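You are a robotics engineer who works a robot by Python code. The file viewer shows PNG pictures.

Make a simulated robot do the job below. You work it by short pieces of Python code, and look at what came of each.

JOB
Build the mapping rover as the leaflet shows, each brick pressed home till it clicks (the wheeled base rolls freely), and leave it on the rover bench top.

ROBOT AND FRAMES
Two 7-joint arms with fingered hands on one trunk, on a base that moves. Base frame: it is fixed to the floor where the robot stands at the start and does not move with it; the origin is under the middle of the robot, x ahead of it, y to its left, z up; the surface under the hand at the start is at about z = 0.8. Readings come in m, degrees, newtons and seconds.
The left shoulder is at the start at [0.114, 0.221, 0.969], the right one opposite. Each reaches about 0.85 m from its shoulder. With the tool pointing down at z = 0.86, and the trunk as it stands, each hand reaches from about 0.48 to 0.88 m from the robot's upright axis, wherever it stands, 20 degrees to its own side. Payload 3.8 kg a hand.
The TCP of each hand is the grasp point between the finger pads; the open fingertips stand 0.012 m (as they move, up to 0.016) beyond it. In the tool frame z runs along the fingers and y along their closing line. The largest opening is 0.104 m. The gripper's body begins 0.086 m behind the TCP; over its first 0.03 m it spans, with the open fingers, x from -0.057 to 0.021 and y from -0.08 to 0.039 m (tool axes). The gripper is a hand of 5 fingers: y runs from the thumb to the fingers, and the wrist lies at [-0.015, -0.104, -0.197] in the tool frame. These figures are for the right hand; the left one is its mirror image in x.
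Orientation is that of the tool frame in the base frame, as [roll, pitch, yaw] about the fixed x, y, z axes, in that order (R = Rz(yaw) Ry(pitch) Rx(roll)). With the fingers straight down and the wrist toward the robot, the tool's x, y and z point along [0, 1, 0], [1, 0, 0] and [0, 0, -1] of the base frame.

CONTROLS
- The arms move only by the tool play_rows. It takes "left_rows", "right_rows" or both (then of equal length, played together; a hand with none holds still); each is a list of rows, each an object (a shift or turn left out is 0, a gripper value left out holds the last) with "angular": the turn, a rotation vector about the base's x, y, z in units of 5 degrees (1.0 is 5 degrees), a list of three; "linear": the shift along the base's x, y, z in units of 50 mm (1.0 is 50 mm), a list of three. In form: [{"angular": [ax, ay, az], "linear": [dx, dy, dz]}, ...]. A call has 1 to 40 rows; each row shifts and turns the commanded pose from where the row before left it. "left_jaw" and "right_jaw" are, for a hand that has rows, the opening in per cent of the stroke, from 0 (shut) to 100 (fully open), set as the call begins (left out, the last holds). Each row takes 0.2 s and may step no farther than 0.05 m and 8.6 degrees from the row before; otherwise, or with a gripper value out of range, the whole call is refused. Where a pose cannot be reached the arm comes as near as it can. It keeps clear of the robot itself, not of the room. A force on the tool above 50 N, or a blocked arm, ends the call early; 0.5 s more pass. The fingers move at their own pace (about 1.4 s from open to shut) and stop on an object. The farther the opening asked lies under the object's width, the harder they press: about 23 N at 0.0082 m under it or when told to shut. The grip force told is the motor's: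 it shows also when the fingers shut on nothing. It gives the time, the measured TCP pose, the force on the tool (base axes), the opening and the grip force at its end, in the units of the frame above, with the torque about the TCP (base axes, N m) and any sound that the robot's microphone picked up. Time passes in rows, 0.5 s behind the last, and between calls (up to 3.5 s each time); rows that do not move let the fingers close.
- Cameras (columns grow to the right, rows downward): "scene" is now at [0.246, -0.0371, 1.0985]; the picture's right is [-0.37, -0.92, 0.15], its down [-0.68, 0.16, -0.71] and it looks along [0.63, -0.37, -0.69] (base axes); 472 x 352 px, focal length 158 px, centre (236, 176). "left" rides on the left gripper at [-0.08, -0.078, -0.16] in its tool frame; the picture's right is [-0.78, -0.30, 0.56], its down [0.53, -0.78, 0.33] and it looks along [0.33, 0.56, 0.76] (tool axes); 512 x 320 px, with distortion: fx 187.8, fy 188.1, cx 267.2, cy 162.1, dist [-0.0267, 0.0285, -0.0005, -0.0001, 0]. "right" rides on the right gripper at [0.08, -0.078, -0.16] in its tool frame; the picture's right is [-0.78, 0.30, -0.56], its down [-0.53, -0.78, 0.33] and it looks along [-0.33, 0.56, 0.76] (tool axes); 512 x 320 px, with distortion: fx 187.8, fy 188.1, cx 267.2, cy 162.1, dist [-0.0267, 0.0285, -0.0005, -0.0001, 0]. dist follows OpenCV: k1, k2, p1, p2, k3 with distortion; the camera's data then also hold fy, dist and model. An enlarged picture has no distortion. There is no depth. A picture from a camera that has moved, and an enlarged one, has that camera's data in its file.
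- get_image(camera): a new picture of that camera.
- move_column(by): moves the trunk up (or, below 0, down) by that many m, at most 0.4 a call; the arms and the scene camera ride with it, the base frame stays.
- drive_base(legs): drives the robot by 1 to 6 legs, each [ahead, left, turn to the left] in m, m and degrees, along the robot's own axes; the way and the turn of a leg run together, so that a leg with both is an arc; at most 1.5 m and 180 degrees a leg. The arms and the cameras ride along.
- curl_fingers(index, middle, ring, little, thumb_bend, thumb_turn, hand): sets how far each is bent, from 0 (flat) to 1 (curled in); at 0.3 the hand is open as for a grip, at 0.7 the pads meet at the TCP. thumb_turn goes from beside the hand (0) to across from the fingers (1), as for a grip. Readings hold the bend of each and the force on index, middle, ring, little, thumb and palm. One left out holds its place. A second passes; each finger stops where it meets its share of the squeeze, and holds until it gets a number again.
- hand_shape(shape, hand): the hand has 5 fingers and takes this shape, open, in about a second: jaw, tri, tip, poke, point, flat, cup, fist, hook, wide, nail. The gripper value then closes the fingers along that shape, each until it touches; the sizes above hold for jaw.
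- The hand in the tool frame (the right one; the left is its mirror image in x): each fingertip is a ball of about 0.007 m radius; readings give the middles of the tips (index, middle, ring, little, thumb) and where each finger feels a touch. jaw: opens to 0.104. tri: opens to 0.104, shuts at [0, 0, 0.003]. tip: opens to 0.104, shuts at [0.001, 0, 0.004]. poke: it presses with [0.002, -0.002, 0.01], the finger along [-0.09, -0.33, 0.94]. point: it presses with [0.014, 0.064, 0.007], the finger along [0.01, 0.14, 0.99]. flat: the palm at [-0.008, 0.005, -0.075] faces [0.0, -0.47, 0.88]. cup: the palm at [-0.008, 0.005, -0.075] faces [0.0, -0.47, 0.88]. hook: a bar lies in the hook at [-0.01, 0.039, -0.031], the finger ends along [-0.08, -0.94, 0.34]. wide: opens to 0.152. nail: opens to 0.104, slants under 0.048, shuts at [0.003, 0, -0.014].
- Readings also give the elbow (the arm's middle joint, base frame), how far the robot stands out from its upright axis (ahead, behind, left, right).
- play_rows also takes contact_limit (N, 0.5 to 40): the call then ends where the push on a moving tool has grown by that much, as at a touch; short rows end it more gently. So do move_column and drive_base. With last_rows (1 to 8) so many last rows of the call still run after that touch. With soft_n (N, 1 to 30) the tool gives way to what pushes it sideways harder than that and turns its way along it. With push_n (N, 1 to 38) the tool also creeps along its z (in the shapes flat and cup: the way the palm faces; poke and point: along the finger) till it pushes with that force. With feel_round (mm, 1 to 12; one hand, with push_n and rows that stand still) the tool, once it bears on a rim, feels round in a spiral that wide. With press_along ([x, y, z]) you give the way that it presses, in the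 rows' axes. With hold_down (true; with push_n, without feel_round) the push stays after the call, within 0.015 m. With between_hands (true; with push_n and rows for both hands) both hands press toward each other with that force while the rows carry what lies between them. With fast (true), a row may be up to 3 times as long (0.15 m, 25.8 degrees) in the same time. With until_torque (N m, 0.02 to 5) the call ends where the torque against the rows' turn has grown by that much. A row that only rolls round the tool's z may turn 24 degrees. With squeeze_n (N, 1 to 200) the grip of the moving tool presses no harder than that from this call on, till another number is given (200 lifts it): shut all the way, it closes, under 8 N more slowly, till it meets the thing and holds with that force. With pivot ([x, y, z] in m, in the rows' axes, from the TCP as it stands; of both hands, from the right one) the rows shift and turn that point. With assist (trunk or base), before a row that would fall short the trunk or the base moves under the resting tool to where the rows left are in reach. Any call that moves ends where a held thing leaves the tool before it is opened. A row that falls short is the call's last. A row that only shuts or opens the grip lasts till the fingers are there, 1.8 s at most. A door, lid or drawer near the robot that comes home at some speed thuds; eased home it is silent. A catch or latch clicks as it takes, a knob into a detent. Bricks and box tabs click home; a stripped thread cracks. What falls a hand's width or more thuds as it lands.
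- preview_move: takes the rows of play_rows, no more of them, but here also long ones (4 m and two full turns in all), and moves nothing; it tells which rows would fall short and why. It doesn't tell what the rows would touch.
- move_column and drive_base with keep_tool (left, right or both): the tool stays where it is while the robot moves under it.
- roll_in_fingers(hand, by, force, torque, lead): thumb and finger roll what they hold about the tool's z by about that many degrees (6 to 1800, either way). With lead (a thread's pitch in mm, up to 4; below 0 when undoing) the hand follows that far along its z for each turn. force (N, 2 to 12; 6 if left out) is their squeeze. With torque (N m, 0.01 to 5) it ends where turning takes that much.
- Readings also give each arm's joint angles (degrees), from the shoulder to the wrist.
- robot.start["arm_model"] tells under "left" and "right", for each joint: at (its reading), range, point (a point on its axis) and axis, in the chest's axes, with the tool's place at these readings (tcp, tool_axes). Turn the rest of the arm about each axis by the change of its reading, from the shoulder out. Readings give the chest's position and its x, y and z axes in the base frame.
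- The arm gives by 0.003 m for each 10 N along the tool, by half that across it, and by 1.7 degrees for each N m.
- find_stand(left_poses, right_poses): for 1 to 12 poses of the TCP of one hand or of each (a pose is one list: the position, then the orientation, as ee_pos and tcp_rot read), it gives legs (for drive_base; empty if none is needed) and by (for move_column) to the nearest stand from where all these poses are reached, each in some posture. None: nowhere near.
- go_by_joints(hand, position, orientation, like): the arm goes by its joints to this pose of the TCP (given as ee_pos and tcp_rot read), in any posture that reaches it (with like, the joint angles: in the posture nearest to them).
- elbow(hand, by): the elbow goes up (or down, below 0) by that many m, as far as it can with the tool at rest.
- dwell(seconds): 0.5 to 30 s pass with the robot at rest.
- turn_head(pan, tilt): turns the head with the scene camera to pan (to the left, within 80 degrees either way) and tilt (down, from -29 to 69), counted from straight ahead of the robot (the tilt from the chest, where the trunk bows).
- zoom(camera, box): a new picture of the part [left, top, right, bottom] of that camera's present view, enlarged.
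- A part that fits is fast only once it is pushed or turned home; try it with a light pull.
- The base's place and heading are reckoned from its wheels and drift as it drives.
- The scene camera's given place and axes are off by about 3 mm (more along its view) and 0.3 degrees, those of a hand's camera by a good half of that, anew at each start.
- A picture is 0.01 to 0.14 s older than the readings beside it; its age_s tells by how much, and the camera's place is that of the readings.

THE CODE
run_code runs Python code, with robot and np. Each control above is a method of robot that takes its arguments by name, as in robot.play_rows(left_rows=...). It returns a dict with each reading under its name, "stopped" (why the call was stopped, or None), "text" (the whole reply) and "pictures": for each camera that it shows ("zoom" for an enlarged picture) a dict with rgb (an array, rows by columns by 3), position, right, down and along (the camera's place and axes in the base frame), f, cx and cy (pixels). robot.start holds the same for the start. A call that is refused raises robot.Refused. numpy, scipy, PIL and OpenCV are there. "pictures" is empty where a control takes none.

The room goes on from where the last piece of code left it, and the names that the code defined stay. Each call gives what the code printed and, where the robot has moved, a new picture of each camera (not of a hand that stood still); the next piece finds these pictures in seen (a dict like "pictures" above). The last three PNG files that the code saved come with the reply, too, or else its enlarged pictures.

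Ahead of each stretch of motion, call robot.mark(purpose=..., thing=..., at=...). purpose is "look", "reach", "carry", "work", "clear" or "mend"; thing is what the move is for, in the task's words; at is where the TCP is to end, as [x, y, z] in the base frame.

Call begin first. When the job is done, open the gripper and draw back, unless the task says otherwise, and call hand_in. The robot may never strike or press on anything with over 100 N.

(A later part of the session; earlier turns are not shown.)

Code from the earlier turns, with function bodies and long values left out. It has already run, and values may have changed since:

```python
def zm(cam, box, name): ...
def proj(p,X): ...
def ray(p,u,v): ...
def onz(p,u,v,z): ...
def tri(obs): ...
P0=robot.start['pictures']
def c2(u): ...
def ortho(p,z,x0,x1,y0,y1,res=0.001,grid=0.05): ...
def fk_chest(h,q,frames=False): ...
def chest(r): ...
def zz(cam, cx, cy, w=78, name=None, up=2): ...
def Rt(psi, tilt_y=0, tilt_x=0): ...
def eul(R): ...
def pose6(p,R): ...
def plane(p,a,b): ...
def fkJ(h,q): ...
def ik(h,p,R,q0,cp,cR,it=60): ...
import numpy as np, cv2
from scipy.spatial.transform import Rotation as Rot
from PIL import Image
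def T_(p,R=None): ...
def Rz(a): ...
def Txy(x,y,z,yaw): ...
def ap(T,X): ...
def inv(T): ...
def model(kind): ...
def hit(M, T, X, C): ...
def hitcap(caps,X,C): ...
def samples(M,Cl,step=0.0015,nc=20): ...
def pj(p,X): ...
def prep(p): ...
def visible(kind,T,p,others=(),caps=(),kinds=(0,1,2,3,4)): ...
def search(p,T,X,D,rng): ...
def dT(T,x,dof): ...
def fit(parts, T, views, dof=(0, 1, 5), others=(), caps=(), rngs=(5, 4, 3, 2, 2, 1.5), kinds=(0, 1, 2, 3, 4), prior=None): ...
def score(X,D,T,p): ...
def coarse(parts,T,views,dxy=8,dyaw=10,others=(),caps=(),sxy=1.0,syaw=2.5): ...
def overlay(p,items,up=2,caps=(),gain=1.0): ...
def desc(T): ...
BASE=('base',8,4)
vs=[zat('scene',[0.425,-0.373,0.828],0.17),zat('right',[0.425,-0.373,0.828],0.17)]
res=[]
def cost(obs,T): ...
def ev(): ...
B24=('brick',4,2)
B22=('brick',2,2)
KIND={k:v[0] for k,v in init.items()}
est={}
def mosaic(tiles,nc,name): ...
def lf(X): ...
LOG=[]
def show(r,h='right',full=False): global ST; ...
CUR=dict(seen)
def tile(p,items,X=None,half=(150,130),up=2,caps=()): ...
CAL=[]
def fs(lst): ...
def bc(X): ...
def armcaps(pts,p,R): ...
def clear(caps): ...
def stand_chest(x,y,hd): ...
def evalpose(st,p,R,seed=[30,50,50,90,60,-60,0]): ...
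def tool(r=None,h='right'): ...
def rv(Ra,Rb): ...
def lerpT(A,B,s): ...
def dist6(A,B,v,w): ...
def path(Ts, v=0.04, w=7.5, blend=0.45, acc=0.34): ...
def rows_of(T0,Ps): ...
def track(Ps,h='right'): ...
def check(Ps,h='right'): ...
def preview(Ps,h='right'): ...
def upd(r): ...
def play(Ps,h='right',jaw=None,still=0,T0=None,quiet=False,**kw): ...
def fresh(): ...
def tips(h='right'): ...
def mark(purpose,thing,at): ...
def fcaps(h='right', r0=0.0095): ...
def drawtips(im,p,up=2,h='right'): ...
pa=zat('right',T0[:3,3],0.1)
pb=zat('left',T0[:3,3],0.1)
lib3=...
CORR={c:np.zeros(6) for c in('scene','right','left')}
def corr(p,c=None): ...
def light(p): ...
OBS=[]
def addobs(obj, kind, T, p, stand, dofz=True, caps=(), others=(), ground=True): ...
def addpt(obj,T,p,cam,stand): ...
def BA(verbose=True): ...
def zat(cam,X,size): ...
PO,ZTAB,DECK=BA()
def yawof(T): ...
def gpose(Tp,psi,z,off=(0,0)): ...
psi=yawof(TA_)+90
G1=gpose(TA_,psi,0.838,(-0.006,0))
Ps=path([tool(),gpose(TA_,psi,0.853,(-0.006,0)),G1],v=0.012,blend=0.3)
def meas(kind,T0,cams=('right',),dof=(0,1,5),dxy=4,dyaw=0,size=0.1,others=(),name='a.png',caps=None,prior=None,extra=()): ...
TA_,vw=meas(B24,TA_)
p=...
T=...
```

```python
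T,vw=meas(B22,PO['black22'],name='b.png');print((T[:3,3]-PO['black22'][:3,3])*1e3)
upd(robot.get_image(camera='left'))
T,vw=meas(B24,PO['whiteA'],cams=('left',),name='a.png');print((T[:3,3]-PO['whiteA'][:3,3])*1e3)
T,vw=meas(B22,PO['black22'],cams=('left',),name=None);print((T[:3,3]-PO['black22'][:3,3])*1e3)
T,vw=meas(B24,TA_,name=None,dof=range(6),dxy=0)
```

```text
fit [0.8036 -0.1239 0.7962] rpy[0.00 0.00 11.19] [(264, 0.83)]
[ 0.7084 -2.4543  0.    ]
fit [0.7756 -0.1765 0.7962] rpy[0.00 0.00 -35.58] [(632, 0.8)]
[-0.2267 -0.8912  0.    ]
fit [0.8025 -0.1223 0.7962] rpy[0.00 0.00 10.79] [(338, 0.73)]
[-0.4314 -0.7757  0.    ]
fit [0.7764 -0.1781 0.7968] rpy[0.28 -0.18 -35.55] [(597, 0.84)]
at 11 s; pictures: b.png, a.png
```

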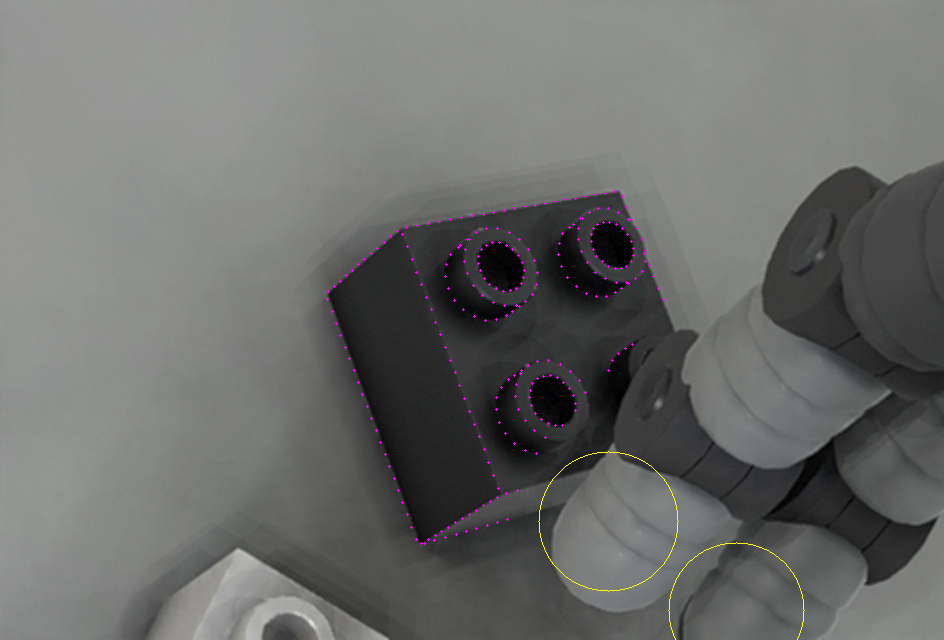

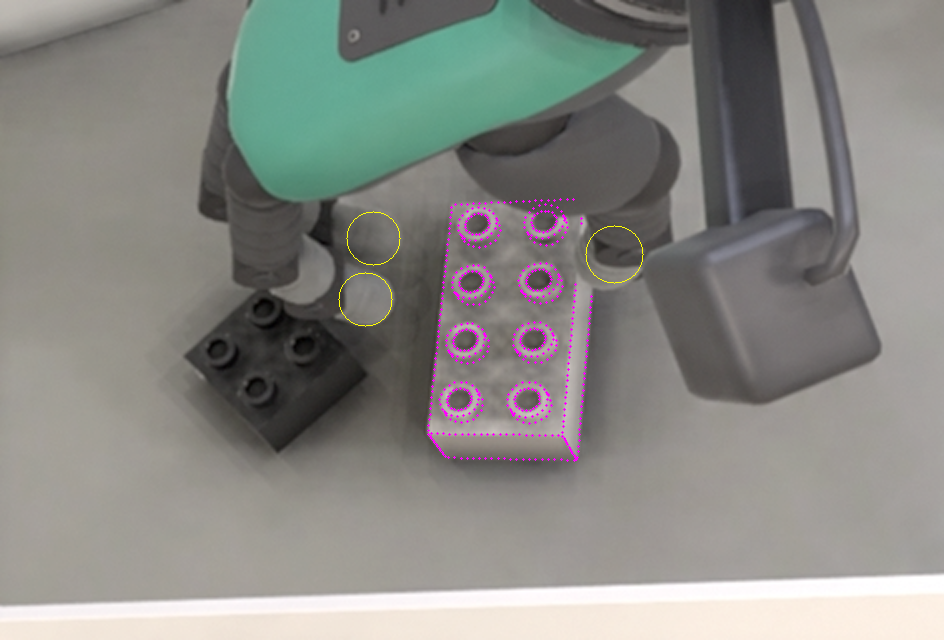

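```python
def shift(d,T=None):
    T=(tool() if T is None else T).copy();T[:3,3]+=d;return T
T1=shift(np.array([0,0,0.8132-tool()[2,3]])+tool()[:3,:3]@[0,-0.0008,0])
r=play(path([tool(),T1],v=0.007,acc=0.5),contact_limit=5)
if r['stopped'] is None:
    r=play([],still=3,jaw=0,squeeze_n=18);print(tips(),r['text'])
fresh()
TA2,vw=meas(B24,TA_,dof=range(6),dxy=3);print('in tool',desc(inv(tool())@TA2))
```

```text
t 12.5 pos [0.7804, -0.1803, 0.814] rot [-179.8, -0.3, 144.4] F [-0.6, 0.0, -0.3] open 0.0413 grip 0.1 [0.2, 0.0, 0.1, 0.0, 0.1, 0.1] stopped None ["right joints allow a turn about the tool's z of: [140.0, -20.0]"]
t 14.0 pos [0.7803, -0.1803, 0.8141] rot [-179.8, -0.3, 144.4] F [-0.8, 0.7, 0.5] open 0.026 grip 18.1 [7.9, 8.3, 0.1, 0.1, 16.1, 0.0] stopped None ["right joints allow a turn about the tool's z of: [140.0, -20.0]"]
[[ 0.0083  0.0199  0.0046]
 [-0.0093  0.02    0.0034]
 [-0.025  -0.0073 -0.061 ]
 [-0.0348 -0.007  -0.0669]
 [-0.0005 -0.021   0.0035]] t: 14.0
left_ee_pos: [0.5921, -0.0736, 1.2168]
left_tcp_rot: [-179.8, -0.1, 90.0]
left_ft_force: [0.0, 0.3, 0.1]
left_mean force: [0.24, -0.12, -0.19]
left_torque: [-0.02, 0.02, 0.03]
left_opening: 0.1037
left_finger_force: 0.1
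left_shape: jaw
left_bend: [0.3, 0.3, 0.3, 0.3, 0.3, 0.97]
left_finger forces: [0.0, 0.1, 0.1, 0.1, 0.0, 0.0]
left_fingertips: [[-0.006, 0.0579, 0.0025], [0.0107, 0.0595, 0.0045], [0.0282, 0.0602, -0.0005], [0.0437, 0.0572, -0.0188], [0.0003, -0.0593, 0.0017]]
left_joint angles: [118.3, 0.7, -56.5, 76.1, 60.9, -115.3, 62.9]
left_elbow: [0.436, 0.1999, 1.2176]
right_ee_pos: [0.7803, -0.1803, 0.8141]
right_tcp_rot: [-179.8, -0.3, 144.4]
right_ft_force: [-0.8, 0.7, 0.5]
right_mean force: [0.22, -0.18, -0.08]
right_torque: [0.01, -0.02, 0.0]
right_opening: 0.026
right_finger_force: 18.1
right_shape: tri
right_bend: [0.6, 0.6, 0.99, 1.0, 0.59, 1.0]
right_finger forces: [7.9, 8.3, 0.1, 0.1, 16.1, 0.0]
right_fingertips: [[0.0083, 0.0199, 0.0046], [-0.0093, 0.02, 0.0034], [-0.025, -0.0073, -0.061], [-0.0348, -0.007, -0.0669], [-0.0005, -0.021, 0.0035]]
right_touch: [[0.0085, 0.0161, 0.0043], [-0.0096, 0.0151, 0.0042], -, -, [0.0, -0.0163, 0.0035]]
right_joint angles: [68.3, 22.7, -36.1, 52.3, 68.1, -71.8, -45.4]
right_elbow: [0.4078, -0.3173, 0.9844]
right joints allow a turn about the tool's z of: [140.0, -20.0]
trunk travel left (down, up): [-0.195, 0.262]
robot x, y, heading: [0.1042, 0.0013, -0.3]
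stands out: [0.746, 0.357, 0.296, 0.39]
chest position: [0.1228, 0.0, 1.1178]
chest axes: [[0.9834, -0.0019, -0.1813], [0.002, 1.0, 0.0001], [0.1813, -0.0004, 0.9834]]
head pan, tilt: [-23.6, 24.1]
fit [0.7764 -0.1748 0.7976] rpy[-0.53 -0.22 -36.67] [(569, 0.79)]
in tool [0.0063 0.0023 0.0165] rpy[179.68 0.51 -178.93]
at 14 s; pictures: scene, right, a.png
```

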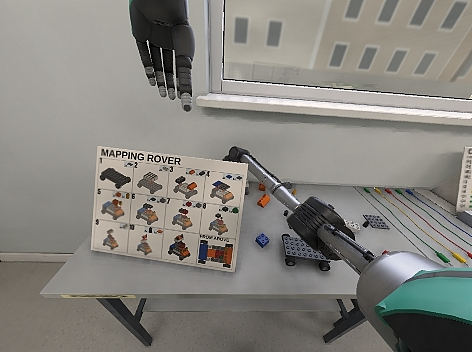

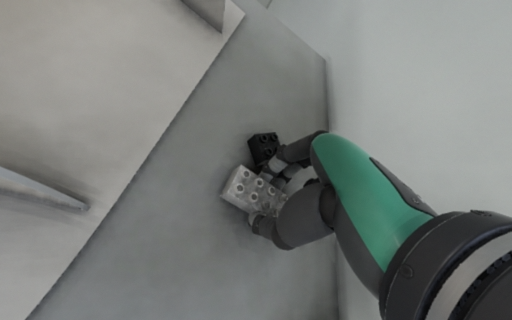

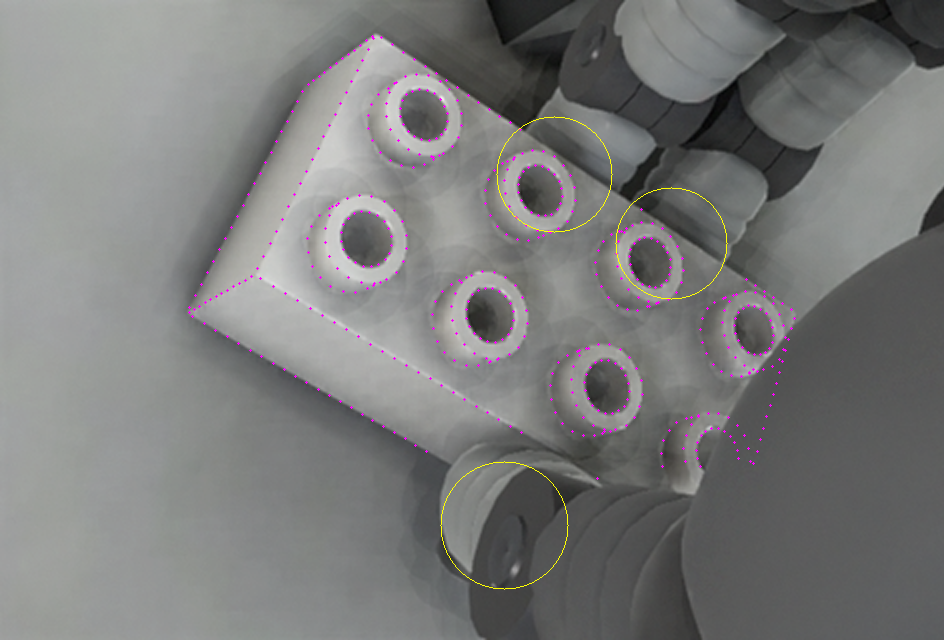

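```python
p=CUR['right'];print(ap(inv(tool()),p['position']),tool()[:3,:3].T@p['along'],tool()[:3,:3].T@p['right'])
u,v=proj(p,TA2[:3,3]+[0,0,0.012])
for du,dv,w in [(0,0,100),(0.5,0.5,100),(5.3,0,100),(0,5.3,100),(0,0,86),(0,0,140),(20,20,140)]:
    q=dict(zz('right',u+du,v+dv,w));q['cam']='right';raw=q['position'].copy();q=corr(q)
    T=coarse(B24,TA2,[q],3,0,caps=fcaps())[0]
    T,info,obs=fit(B24,T,[q],dof=range(6),caps=fcaps());print(du,dv,w,raw,q['along'],q['f'],q['cx'],q['cy'],desc(inv(tool())@T),info)
Image.fromarray(q['rgb']).save('a.png')
```

```text
[ 0.0797 -0.0766 -0.1595] [-0.3342  0.5556  0.7613] [-0.7756  0.297  -0.557 ]
0 0 100 [ 0.6719 -0.1962  0.9743] [ 0.5877  0.2601 -0.7661] 957.4 310.7 -1.5 [0.0063 0.0023 0.0165] rpy[179.73 0.46 -178.95] [(568, 0.76)]
0.5 0.5 100 [ 0.6719 -0.1962  0.9743] [ 0.5877  0.2601 -0.7661] 957.4 308.2 -4.0 [0.0063 0.0023 0.0165] rpy[179.66 0.49 -178.93] [(569, 0.76)]
5.3 0 100 [ 0.6719 -0.1962  0.9743] [ 0.5877  0.2601 -0.7661] 957.4 283.6 -1.5 [0.0063 0.0023 0.0165] rpy[179.68 0.49 -178.95] [(568, 0.75)]
0 5.3 100 [ 0.6719 -0.1962  0.9743] [ 0.5877  0.2601 -0.7661] 957.4 310.7 -28.4 [0.0063 0.0023 0.0165] rpy[179.64 0.48 -178.94] [(552, 0.75)]
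0 0 86 [ 0.6719 -0.1962  0.9743] [ 0.5877  0.2601 -0.7661] 1113.2 319.6 -27.5 [0.0063 0.0023 0.0165] rpy[179.66 0.45 -178.94] [(555, 0.73)]
0 0 140 [ 0.6719 -0.1962  0.9743] [ 0.5877  0.2601 -0.7661] 682.6 295.1 44.5 [0.0062 0.0023 0.0165] rpy[179.73 0.53 -178.93] [(568, 0.77)]
20 20 140 [ 0.6719 -0.1962  0.9743] [ 0.5877  0.2601 -0.7661] 682.2 221.7 -28.3 [0.0062 0.0023 0.0165] rpy[179.72 0.51 -178.96] [(524, 0.8)]
at 14 s; pictures: a.png
```

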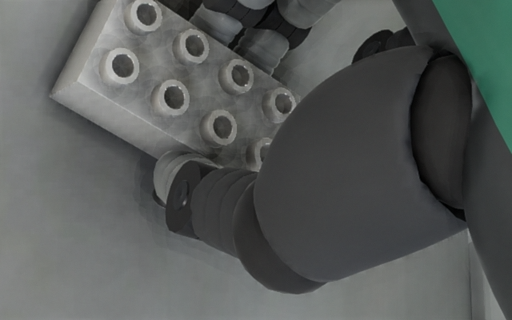

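```python
lib4=r'''
# the hand camera is fixed to the tool: take its pose from the tool's reading
_al=np.array([-0.3337,0.5557,0.7614]);_ri=np.array([-0.7757,0.2968,-0.5569]);_ri-=_al*(_ri@_al)/(_al@_al)
_al/=np.linalg.norm(_al);_ri/=np.linalg.norm(_ri)
CIT=T_([0.0795,-0.0777,-0.160],np.stack([_ri,np.cross(_al,_ri),_al],1))
CFIX=np.array([0,-0.0012,0.0])
PALM=np.array([(276,216),(283,203),(300,189),(318,180),(311,165),(308,140),(325,128),(350,138),(440,208),(512,212),(512,320),(378,320),(380,300),(333,238),(290,256),(274,248)],float)
def rigid(p):
    T=tool()@T_(CFIX)@CIT;q=dict(p);q.pop('raw',None);q['cam']='right';q['given']={k:np.array(p[k]) for k in('position','right','down','along')}
    q['position']=T[:3,3];q['right'],q['down'],q['along']=T[:3,:3].T;return corr(q)
def zat(cam,X,size):
    p0=CUR[cam]; u,v=proj(p0,X); W,H=(472,352) if cam=='scene' else (512,320)
    pts=proj(p0,np.array(X)+size/2*np.array([p0['right'],-p0['right'],p0['down'],-p0['down']]))
    w=max(np.ptp(pts[:,0]),np.ptp(pts[:,1])*W/H*0.75,W/6)
    p=dict(zz(cam,u,v,min(w,W))); p['cam']=cam
    return rigid(p) if cam=='right' else corr(p)
_vis0=visible if '_vis0' not in globals() else _vis0
def visible(kind,T,p,others=(),caps=(),kinds=(0,1,2,3,4)):
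    X,D,K=_vis0(kind,T,p,others,caps,kinds)
    if len(X) and p.get('cam')=='right':
        from matplotlib.path import Path as MP
        d=ap(T,X)-p['position'];z=d@p['along'];uv=np.stack([187.8*(d@p['right'])/z+267.2,188.1*(d@p['down'])/z+162.1],1)
        ok=~MP(PALM).contains_points(uv);X,D,K=X[ok],D[ok],K[ok]
    return X,D,K
'''
try:
    import matplotlib
except Exception as e:
    print('no mpl')
    lib4=lib4.replace("from matplotlib.path import Path as MP","pass").replace("~MP(PALM).contains_points(uv)","np.array([cv2.pointPolygonTest(PALM.astype(np.float32),(float(a),float(b)),False)<0 for a,b in uv])")
open('bl4.py','w').write(lib4);exec(lib4)
ROV=PO['rover0']@T_([0,0,0],Rz(180))   # x to the rover's front
def L(x,y,z,ya=0): return Txy(x,y,z,ya)
SPOT=dict(whiteA=L(0,.016,0),whiteC=L(0,-.016,0),black24=L(-.048,0,0,90),slope=L(.048,0,0),tile1=L(-.048,.016,.0192),tile2=L(-.048,-.016,.0192),plate=L(0,0,.0192),
 yel1=L(.04,.024,.0192),yel2=L(.04,-.024,.0192),orange=L(.016,0,.0256),bplate=L(.016,0,.0448),greyB=L(-.016,0,.0256),greyA=L(-.016,0,.0448),red=L(.016,0,.0512),
 green=L(.024,-.008,.0704),black22=L(-.016,0,.064),whiteB=L(-.016,0,.0832,90),otile=L(-.016,0,.1024),blk1=L(-.008,.024,.1024),blk2=L(-.008,-.024,.1024))
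BUILT=[(BASE,np.eye(4))]
Tg=ROV@SPOT['whiteA'];mark('carry','white 2x4 brick',Tg[:3,3]+[0,0,0.018])
T0=tool()
Ps=path([T0,shift([0,-0.004,0.05]),T_([0.745,-0.29,0.895],Rt(54)),T_([0.60,-0.39,0.95],Rt(15))],v=0.025,w=6);check(Ps)
r=play(Ps)
r=robot.drive_base(legs=[[-0.10,0,0.3]]);show(r);print(r['robot x, y, heading']);fresh()
HELD=inv(tool())@T_([0,0,0])@tool()@inv(T0)@TA2
Th,vw=meas(B24,tool()@HELD,dof=range(6),dxy=3);HELD=inv(tool())@Th;print('in tool',desc(HELD))
```

```text
no mpl
rows 16 leaflet 0.028 wall 0.060 elbow z>=0.99 joint margin 33 ik err 0.0000 end q [ 17.  76.   8. 111.  79. -71.   4.]
t 17.7 pos [0.6004, -0.3893, 0.9494] rot [179.7, 0.2, 105.5] F [0.2, 0.0, -0.3] open 0.0263 grip 18.4 [8.0, 9.5, 0.0, 0.1, 17.5, 0.1] stopped None ["right joints allow a turn about the tool's z of: [180.0, -160.0]"]
t 19.5 pos [0.5024, -0.3873, 0.9478] rot [179.9, 0.1, 105.3] F [-1.2, 0.2, -0.1] open 0.0262 grip 18.2 [7.7, 9.2, 0.0, 0.0, 16.9, 0.0] stopped None []
[-0.001, -0.0001, 0.3]
fit [0.5005 -0.3826 0.9317] rpy[-0.29 -0.35 -73.18] [(522, 0.73)]
in tool [0.0051 -0.0006 0.0160] rpy[179.61 0.25 178.48]
at 20 s; pictures: scene, right, left, a.png
```

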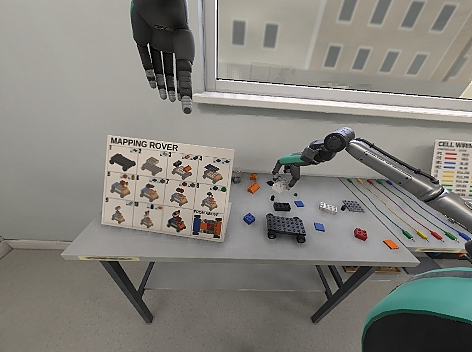

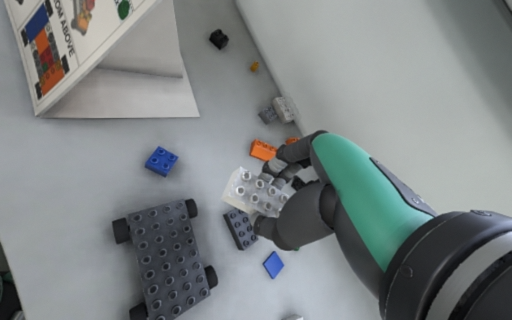

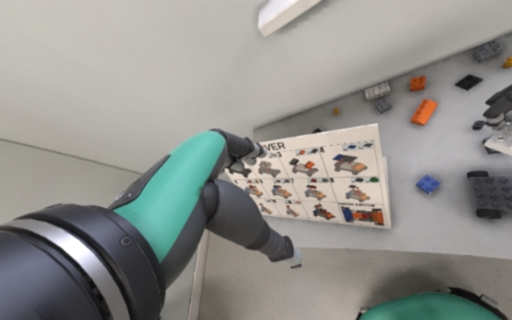

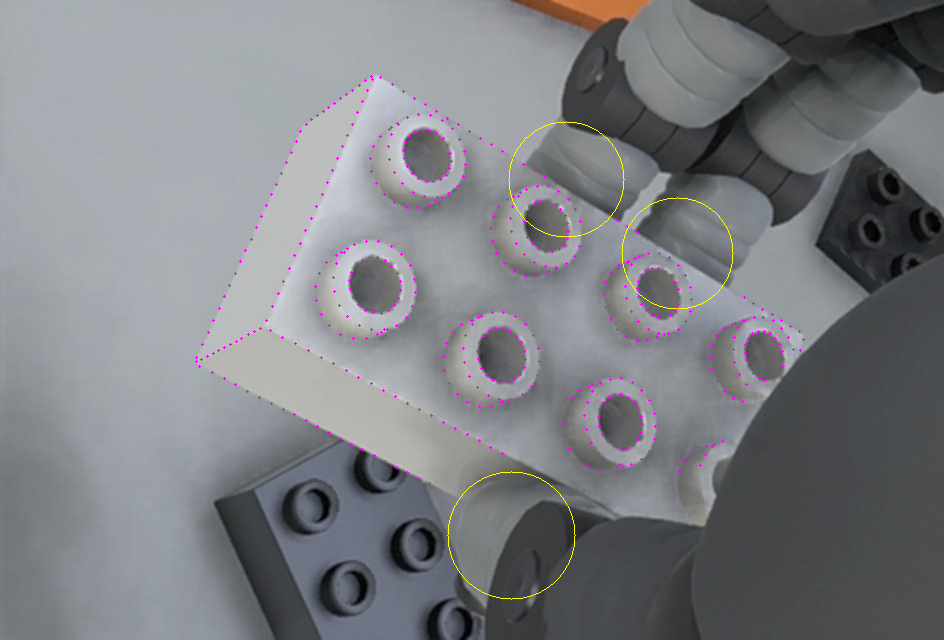

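```python
lib5=r'''
def rov_items(): return [(k,ROV@T) for k,T in BUILT]
def rover_views(cam,ztop=None):
    zt=max([T[2,3] for k,T in BUILT]) if ztop is None else ztop
    if cam=='scene': return [zat('scene',ap(ROV,[0,0,zt/2]),0.16)]
    out=[]
    for X in [[-0.035,0,min(zt,0.02)],[0.035,0,min(zt,0.02)]]+([[0,0,zt]] if zt>0.04 else []):
        W=ap(ROV,X);d=W-CUR[cam]['position']
        if d@CUR[cam]['along']>0.05:
            u,v=proj(CUR[cam],W)
            if -20<u<530 and -20<v<340: out.append(zat(cam,W,0.115))
    return out
def meas_rover(cam,held=None,dof=range(6),dxy=3,dyaw=0,T0=None,vw=None):
    vw=vw or rover_views(cam);caps=fcaps();oth=[held] if held else []
    if cam!='right':
        T=tool();caps=caps+[(ap(T,[-0.017,0,-0.085]),ap(T,[-0.015,-0.104,-0.197]),0.045),(ap(T,[-0.03,0.01,-0.05]),ap(T,[-0.03,-0.01,-0.07]),0.025),(ap(T,[0.085,-0.085,-0.17]),ap(T,[0.03,-0.08,-0.17]),0.028)]
    T=ROV if T0 is None else T0
    if dxy: T=coarse(BUILT,T,vw,dxy,dyaw,oth,caps,syaw=1)[0]
    T,info,obs=fit(BUILT,T,vw,dof=dof,others=oth,caps=caps,rngs=(4,3,2,1.5))
    return T,info,vw,caps
def sym(kind):
    t,nx,ny=kind
    return [0] if t=='slope' else [0,180] if nx!=ny else [0,90,180,270]
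def target(name,psi,dz=0,rov=None,held=None):
    # tool pose that puts the held part dz over its place, the hand's heading nearest psi
    rov=ROV if rov is None else rov;held=HELD if held is None else held
    c=[rov@SPOT[name]@T_([0,0,dz],Rz(a))@inv(held) for a in sym(KIND[name])]
    return min(c,key=lambda T:np.linalg.norm(rv(T[:3,:3],Rt(psi))))
def relerr(name,rov,Th):
    c=[inv(rov@SPOT[name])@Th@T_([0,0,0],Rz(a)) for a in sym(KIND[name])]
    E=min(c,key=lambda T:np.linalg.norm(rv(T[:3,:3],np.eye(3))));S=SPOT[name][:3,:3]
    return np.r_[S@E[:3,3]*1e3,S@np.degrees(Rot.from_matrix(E[:3,:3]).as_rotvec())]
def level(T): return Txy(*T[:3,3],yawof(T))
'''
open('bl5.py','w').write(lib5);exec(lib5)
Tr,info,vw,caps=meas_rover('right',(B24,Th));print(desc(Tr),info)
Ts,info,vs_,caps=meas_rover('scene',(B24,Th));print(desc(Ts),info)
ROV=level(Tr)
H=target('whiteA',-30,0.02);print(desc(H))
Ps=path([tool(),shift([0,0,0.055],H),H],v=0.02,w=6);check(Ps);preview(Ps)
Image.fromarray(overlay(vw[0],[(BASE,Tr)],2,gain=1.4)).save('a.png')
```

```text
[0.4223 -0.3734 0.8300] rpy[-0.24 0.00 -119.66] [(1107, 0.85), (1170, 0.85)]
[0.4236 -0.3710 0.8304] rpy[-0.12 -0.04 -119.73] [(2149, 0.89)]
[0.4340 -0.3859 0.8661] rpy[179.61 -0.26 58.82]
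code13:31: RuntimeWarning: divide by zero encountered in scalar divide
  dq*=min(1,0.3/np.abs(dq).max())
rows 12 leaflet 0.130 wall 0.260 elbow z>=0.99 joint margin 11 ik err 0.0000 end q [-10.  64.  19. 133.  37. -85.  60.]
preview: every row is in reach
right fingertips at the last pose, as now bent (base frame): [[0.454, -0.388, 0.863], [0.445, -0.403, 0.863], [0.416, -0.404, 0.932], [0.408, -0.413, 0.938], [0.414, -0.375, 0.864]]
at 20 s; pictures: scene, a.png
```

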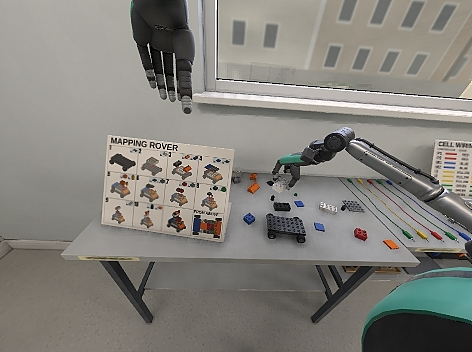

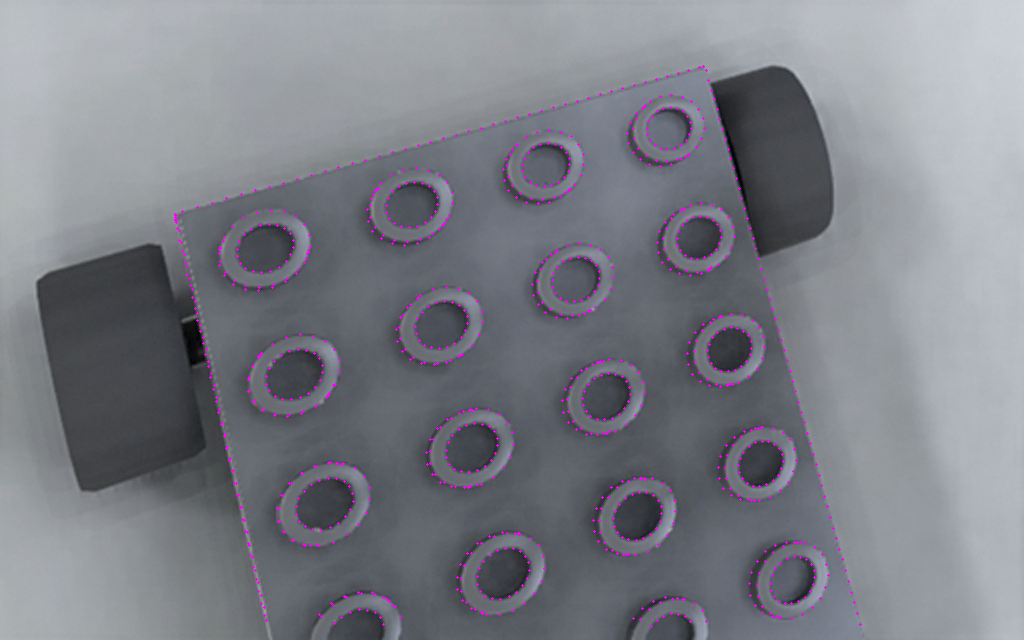

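```python
lib6=r'''
def look_rel(name,png='a.png',dxy=3,scene=True,prior=None):
    global HELD,ROV,LASTV
    fresh();k=KIND[name];caps=fcaps()
    Th=tool()@HELD;ph=zat('right',Th[:3,3]+[0,0,model(k)['h']*0.6],0.1 if max(k[1:])>2 else 0.06)
    dof=range(5) if k[1]==1 else range(6)
    if dxy: Th=coarse(k,Th,[ph],1.5,0,rov_items(),caps,sxy=0.5)[0]
    Th,ih,_=fit(k,Th,[ph],dof=dof,caps=caps,others=rov_items(),prior=prior)
    Tr,ir,vw,_=meas_rover('right',(k,Th),dxy=dxy)
    H2=inv(tool())@Th;print('held',desc(H2),ih,'slid',np.round((H2[:3,3]-HELD[:3,3])*1e3,1),'| rover',desc(Tr),ir);HELD=H2
    e=relerr(name,Tr,Th);print('hand cam: err',np.round(e,2))
    ims=[overlay(ph,[(k,Th)]+[(a,Tr@b) for a,b in BUILT],2,caps,1.3)[:640,:944]];es=None
    if scene:
        try:
            Ts,is_,vs_,cs=meas_rover('scene',(k,Th),dxy=4,T0=Tr)
            ps=zat('scene',Th[:3,3],0.08);Ths=Ts@inv(Tr)@Th
            # the scene camera only checks the two directions across its view
            Ths2,i2,_=fit(k,Ths,[ps],dof=(0,1),caps=cs,others=[(a,Ts@b) for a,b in BUILT],rngs=(3,2,1.5))
            es=relerr(name,Ts,Ths2);print('scene cam: err',np.round(es[:2],2),is_,i2,'rover',desc(Ts))
            ims.append(overlay(ps,[(k,Ths2)]+[(a,Ts@b) for a,b in BUILT],2,cs,1.3)[32:672,:944])
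        except Exception as ex: print('scene:',repr(ex))
    ROV=Tr;LASTV=(ph,vw)
    if png: mosaic(ims,len(ims),png)
    return e,es
'''
open('bl6.py','w').write(lib6);exec(lib6)
Ps=path([tool(),shift([0,0,0.055],H),H],v=0.02,w=6,acc=0.2)
r=play(Ps);print(r['right_joint angles'],r['right_elbow'])
e,es=look_rel('whiteA')
```

```text
t 22.7 pos [0.4337, -0.3849, 0.8669] rot [179.4, -0.2, 59.0] F [-0.6, 0.1, -0.9] open 0.0258 grip 18.5 [8.1, 9.1, 0.1, 0.0, 17.1, 0.1] stopped None ["right joints allow a turn about the tool's z of: [40.0, -100.0]"]
[-9.9, 63.5, 19.6, 133.1, 36.9, -85.8, 59.4] [0.0446, -0.4858, 0.9878]
held [0.0054 -0.0005 0.0162] rpy[179.20 0.93 179.22] [(526, 0.84)] slid [0.4 0.1 0.2] | rover [0.4213 -0.3726 0.8296] rpy[0.03 0.08 -119.70] [(978, 0.84), (637, 0.91)]
hand cam: err [-0.93  0.69 21.04 -0.22 -0.82 -0.54]
scene cam: err [-0.97  0.94] [(1841, 0.89)] [(396, 0.92)] rover [0.4235 -0.3713 0.8301] rpy[-0.01 -0.07 -119.75]
at 23 s; pictures: scene, right, a.png
```

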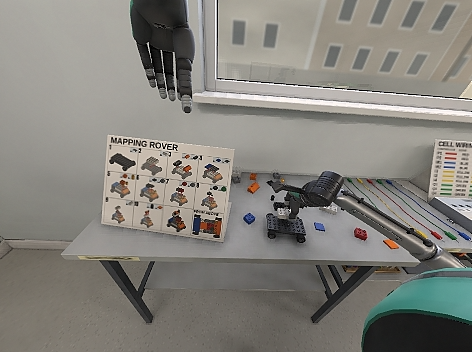

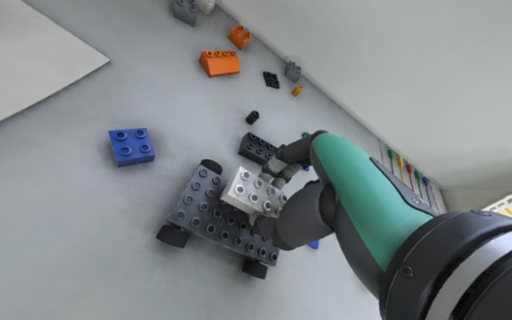

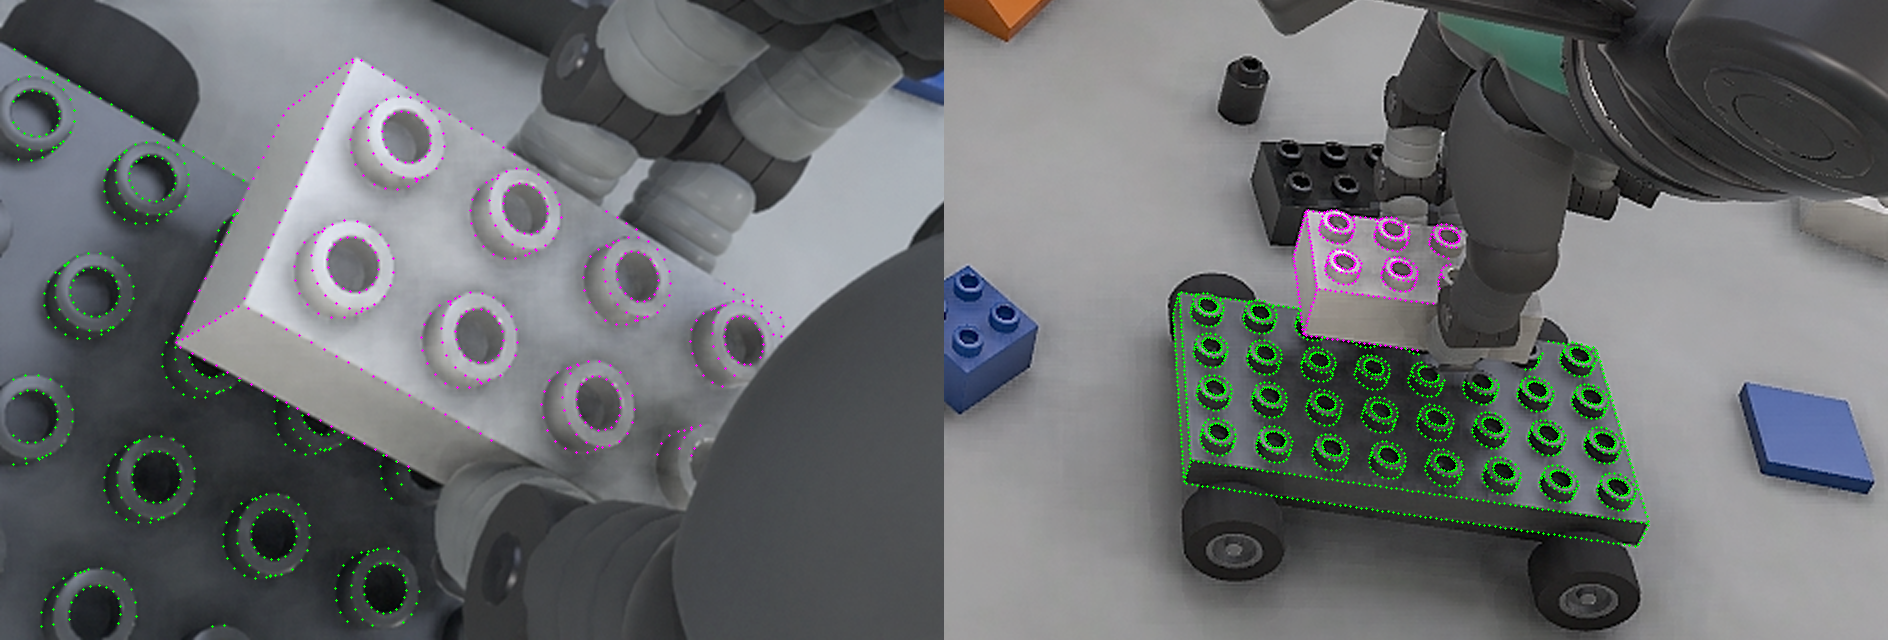

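```python
H=target('whiteA',-30,0.0065)
r=play(path([tool(),H],v=0.006,acc=0.5))
e,es=look_rel('whiteA')
```

```text
t 24.0 pos [0.4322, -0.3863, 0.8517] rot [179.5, -1.1, 59.1] F [-0.1, -0.1, 0.2] open 0.0252 grip 18.2 [8.1, 8.1, 0.1, 0.1, 16.2, 0.0] stopped None ["right joints allow a turn about the tool's z of: [50.0, -100.0]"]
held [0.0055 -0.0005 0.0163] rpy[179.53 0.84 179.61] [(520, 0.85)] slid [ 0.  -0.   0.1] | rover [0.4215 -0.3724 0.8294] rpy[0.06 0.04 -119.67] [(888, 0.82), (520, 0.88)]
hand cam: err [ 0.99 -0.07  6.05 -0.02  0.22 -0.85]
scene cam: err [1.04 0.41] [(1601, 0.88)] [(391, 0.95)] rover [0.4235 -0.3712 0.8302] rpy[-0.01 -0.05 -119.74]
at 24 s; pictures: scene, right, a.png
```

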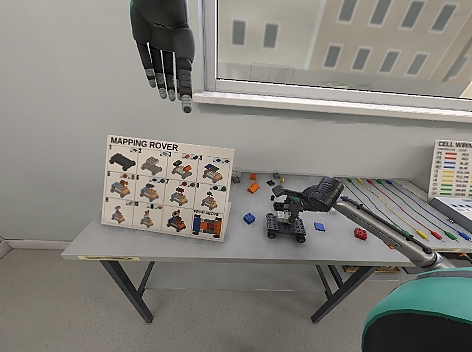

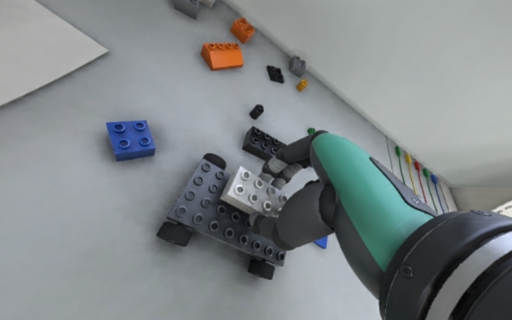

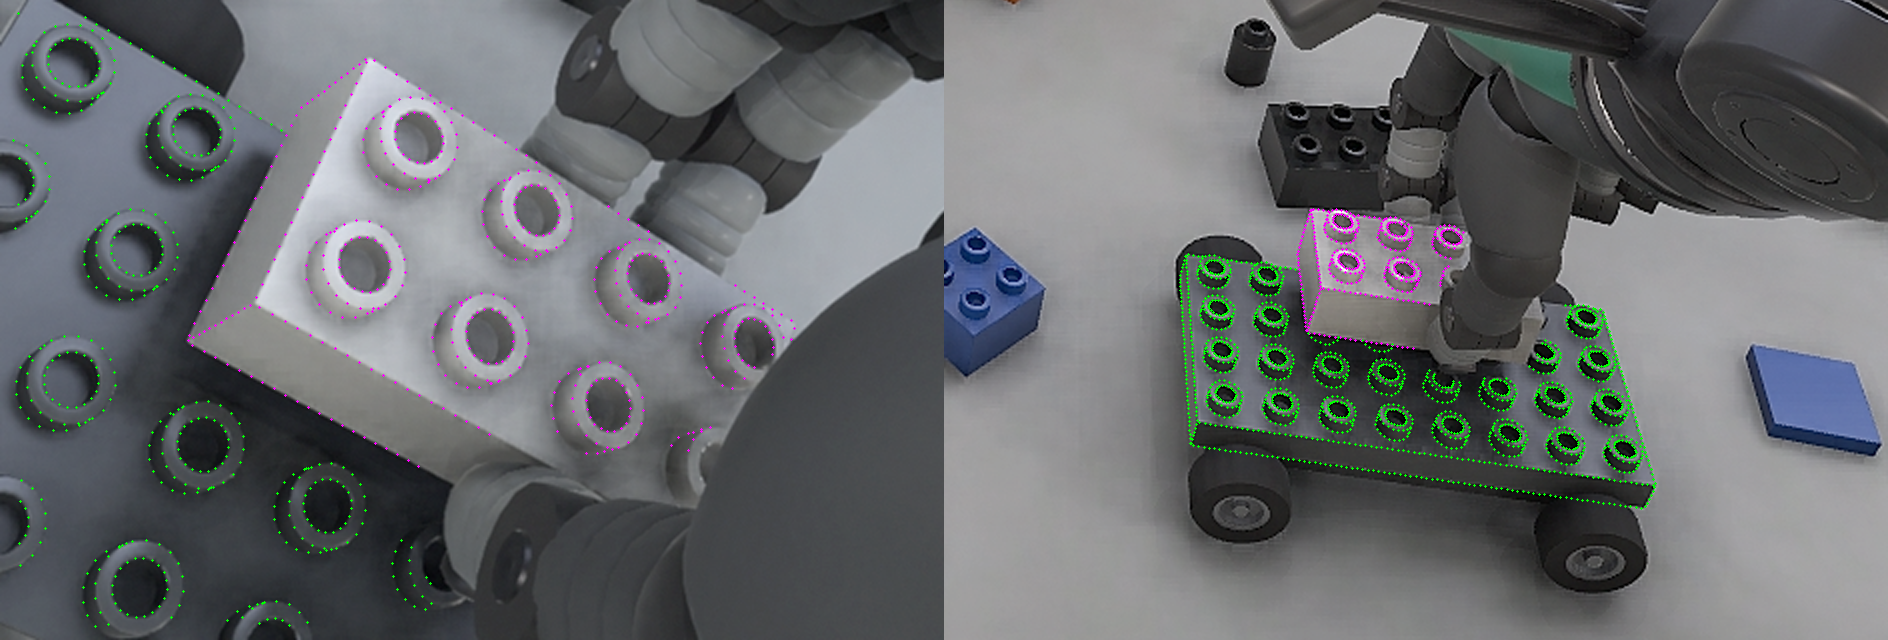

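```python
H=target('whiteA',-30,0.0052)
Ps=[H]+[shift([0,0,-0.0015*i],H) for i in range(1,5)]
r=play(Ps,contact_limit=4)
e,es=look_rel('whiteA')
```

```text
t 25.7 pos [0.4327, -0.3834, 0.8491] rot [179.2, -0.7, 60.1] F [0.4, 0.3, 1.6] open 0.0252 grip 17.9 [8.3, 8.4, 0.1, 0.0, 16.6, 0.0] stopped stopped in row 5 (right hand): the force on the tool changed by as much as was asked; the commanded pose now lies on the row's line, as far along as the tool got ["right joints allow a turn about the tool's z of: [50.0, -230.0]", "stopped in row 5 (right hand): the force on the tool changed by as much as was asked; the commanded pose now lies on the row's line, as far along as the tool got"]
held [0.0056 -0.0007 0.0162] rpy[179.94 0.49 -179.77] [(511, 0.85)] slid [ 0.1 -0.2 -0.1] | rover [0.4212 -0.3698 0.8300] rpy[0.08 0.07 -119.98] [(884, 0.82), (532, 0.89)]
hand cam: err [ 0.25  0.28  2.93  0.66  0.15 -0.16]
scene cam: err [0.23 0.54] [(1548, 0.88)] [(391, 0.95)] rover [0.4239 -0.3702 0.8302] rpy[-0.01 -0.05 -120.01]
at 26 s; pictures: scene, right, a.png
```

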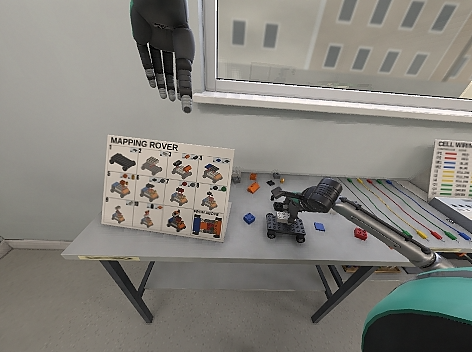

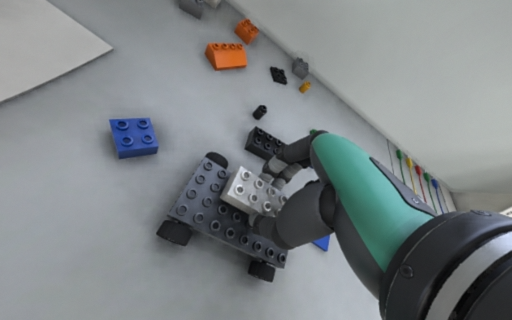

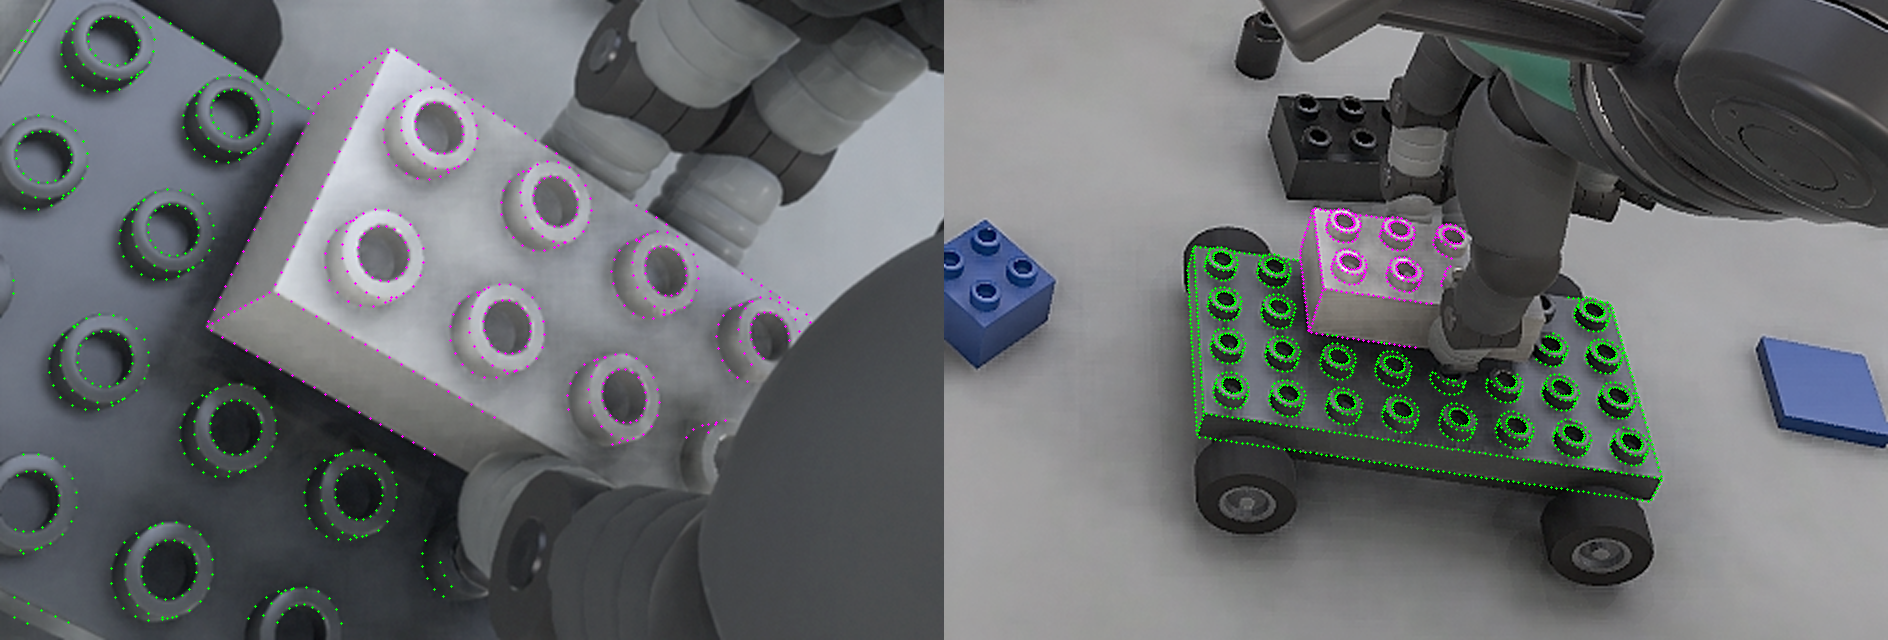

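```python
mark('work','white 2x4 brick',tool()[:3,3]-[0,0,0.003])
r=play([],still=6,jaw=0,squeeze_n=24,push_n=22);print(r.get('right_mean force'),tips(),r['right_torque'])
e,es=look_rel('whiteA')
```

```text
t 27.1 pos [0.4328, -0.384, 0.8485] rot [179.0, -1.0, 60.2] F [-2.1, 1.0, 21.4] open 0.025 grip 22.9 [10.7, 12.0, 0.0, 0.1, 34.5, 0.0] stopped None ["right joints allow a turn about the tool's z of: [50.0, -230.0]"]
[-0.66, 0.3, 17.03] [[ 0.0084  0.0201  0.0038]
 [-0.0094  0.0195  0.0043]
 [-0.0247 -0.0039 -0.0651]
 [-0.037  -0.0058 -0.0705]
 [ 0.0002 -0.0205  0.0018]] [0.23, 0.26, -0.04]
held [0.0060 -0.0004 0.0155] rpy[179.45 0.53 -179.78] [(519, 0.84)] slid [ 0.4  0.3 -0.7] | rover [0.4219 -0.3702 0.8303] rpy[0.11 0.16 -119.93] [(898, 0.82), (545, 0.88)]
hand cam: err [ 0.24  0.24  2.77  0.34  0.32 -0.1 ]
scene cam: err [0.24 0.53] [(1559, 0.89)] [(401, 0.95)] rover [0.4242 -0.3695 0.8302] rpy[0.01 -0.03 -119.99]
at 27 s; pictures: scene, a.png
```

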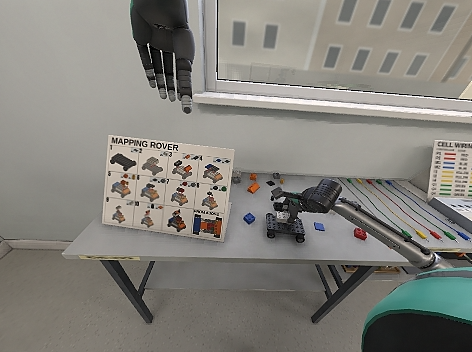

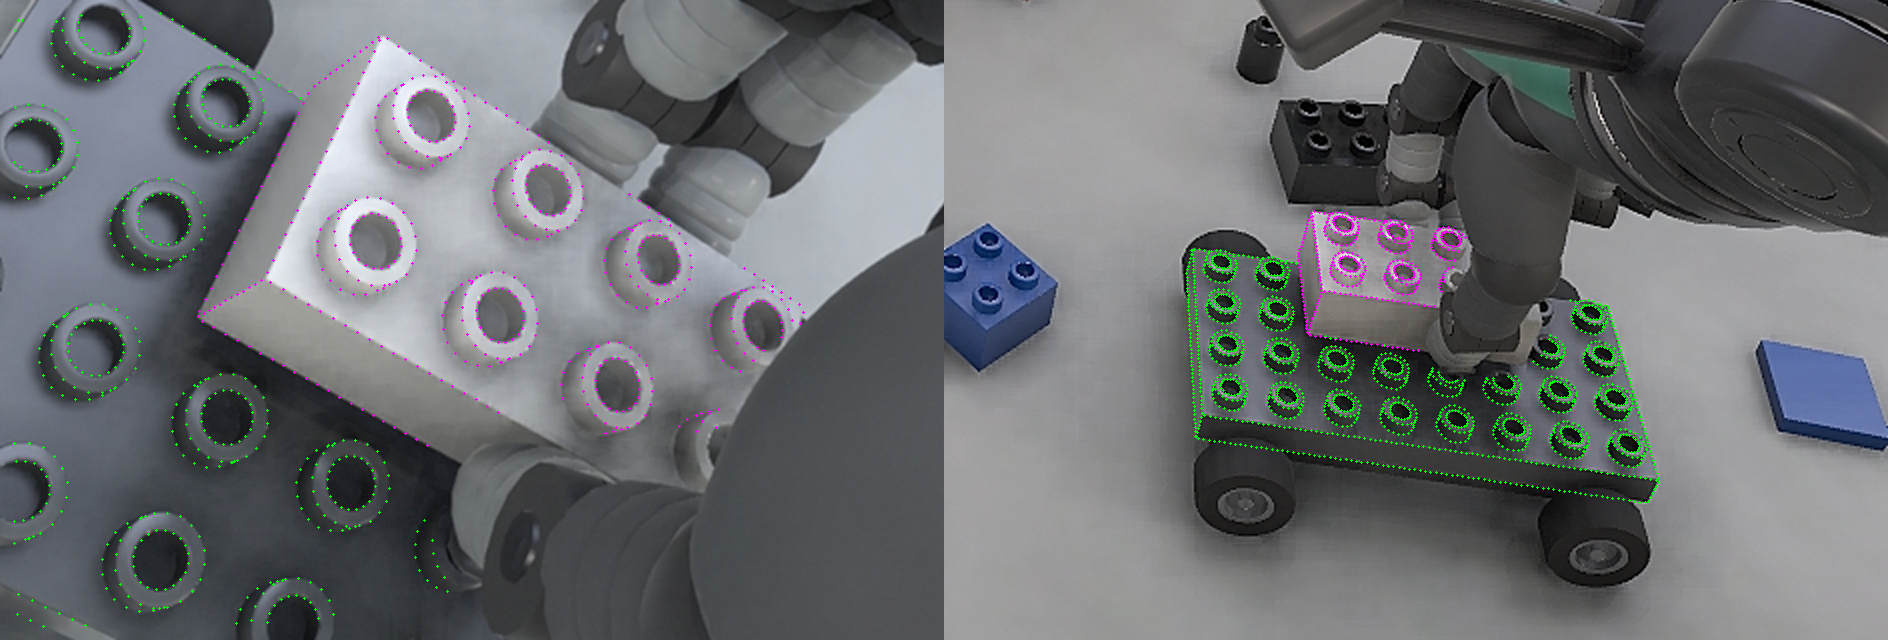

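```python
print([l for l in ST['text'].split('\n') if l.startswith('right')])
print([l for l in LOG[-2]['text'].split('\n') if 'touch' in l or 'torque' in l])
ps=zat('scene',tool()[:3,3]-[0,0,0.01],0.05);u,v=pj(ps,tool()[:3,3]-[0,0,0.01]).astype(int)
def crop(p,X,hw=70,hh=50,up=7,gain=1.6):
    u,v=pj(p,X).astype(int);im=np.pad(p['rgb'],((300,300),(300,300),(0,0)))[v+300-hh:v+300+hh,u+300-hw:u+300+hw]
    return cv2.resize((255*(im/255.)**(1/gain)).astype(np.uint8),None,fx=up,fy=up,interpolation=cv2.INTER_CUBIC)
Image.fromarray(crop(ps,tool()[:3,3]-[0,0,0.01])).save('a.png')
pr=zat('right',ap(tool(),[0.01,-0.02,0.012]),0.05);Image.fromarray(crop(pr,ap(tool(),[0.01,-0.02,0.012]),170,110,3)).save('b.png')
```

```text
['right_ee_pos: [0.4328, -0.384, 0.8485]', 'right_tcp_rot: [179.0, -1.0, 60.2]', 'right_ft_force: [-2.1, 1.0, 21.4]', 'right_mean force: [-0.66, 0.3, 17.03]', 'right_torque: [0.23, 0.26, -0.04]', 'right_opening: 0.025', 'right_finger_force: 22.9', 'right_shape: tri', 'right_bend: [0.6, 0.61, 1.0, 1.0, 0.59, 1.0]', 'right_finger forces: [10.7, 12.0, 0.0, 0.1, 34.5, 0.0]', 'right_fingertips: [[0.0084, 0.0201, 0.0038], [-0.0094, 0.0195, 0.0043], [-0.0247, -0.0039, -0.0651], [-0.037, -0.0058, -0.0705], [0.0002, -0.0205, 0.0018]]', 'right_touch: [[0.0084, 0.0144, 0.0043], [-0.0087, 0.0152, 0.0038], -, -, [0.0021, -0.0203, 0.0056]]', 'right_joint angles: [-12.3, 61.1, 19.0, 132.1, 34.3, -81.8, 57.8]', 'right_elbow: [0.0339, -0.4795, 0.9797]', "right joints allow a turn about the tool's z of: [50.0, -230.0]"]
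['left_torque: [-0.03, -0.01, 0.0]', 'right_torque: [0.05, 0.01, 0.01]', 'right_touch: [[0.0074, 0.0151, 0.0041], [-0.0088, 0.0148, 0.0037], -, -, [0.0, -0.017, 0.0031]]']
at 27 s; pictures: a.png, b.png
```

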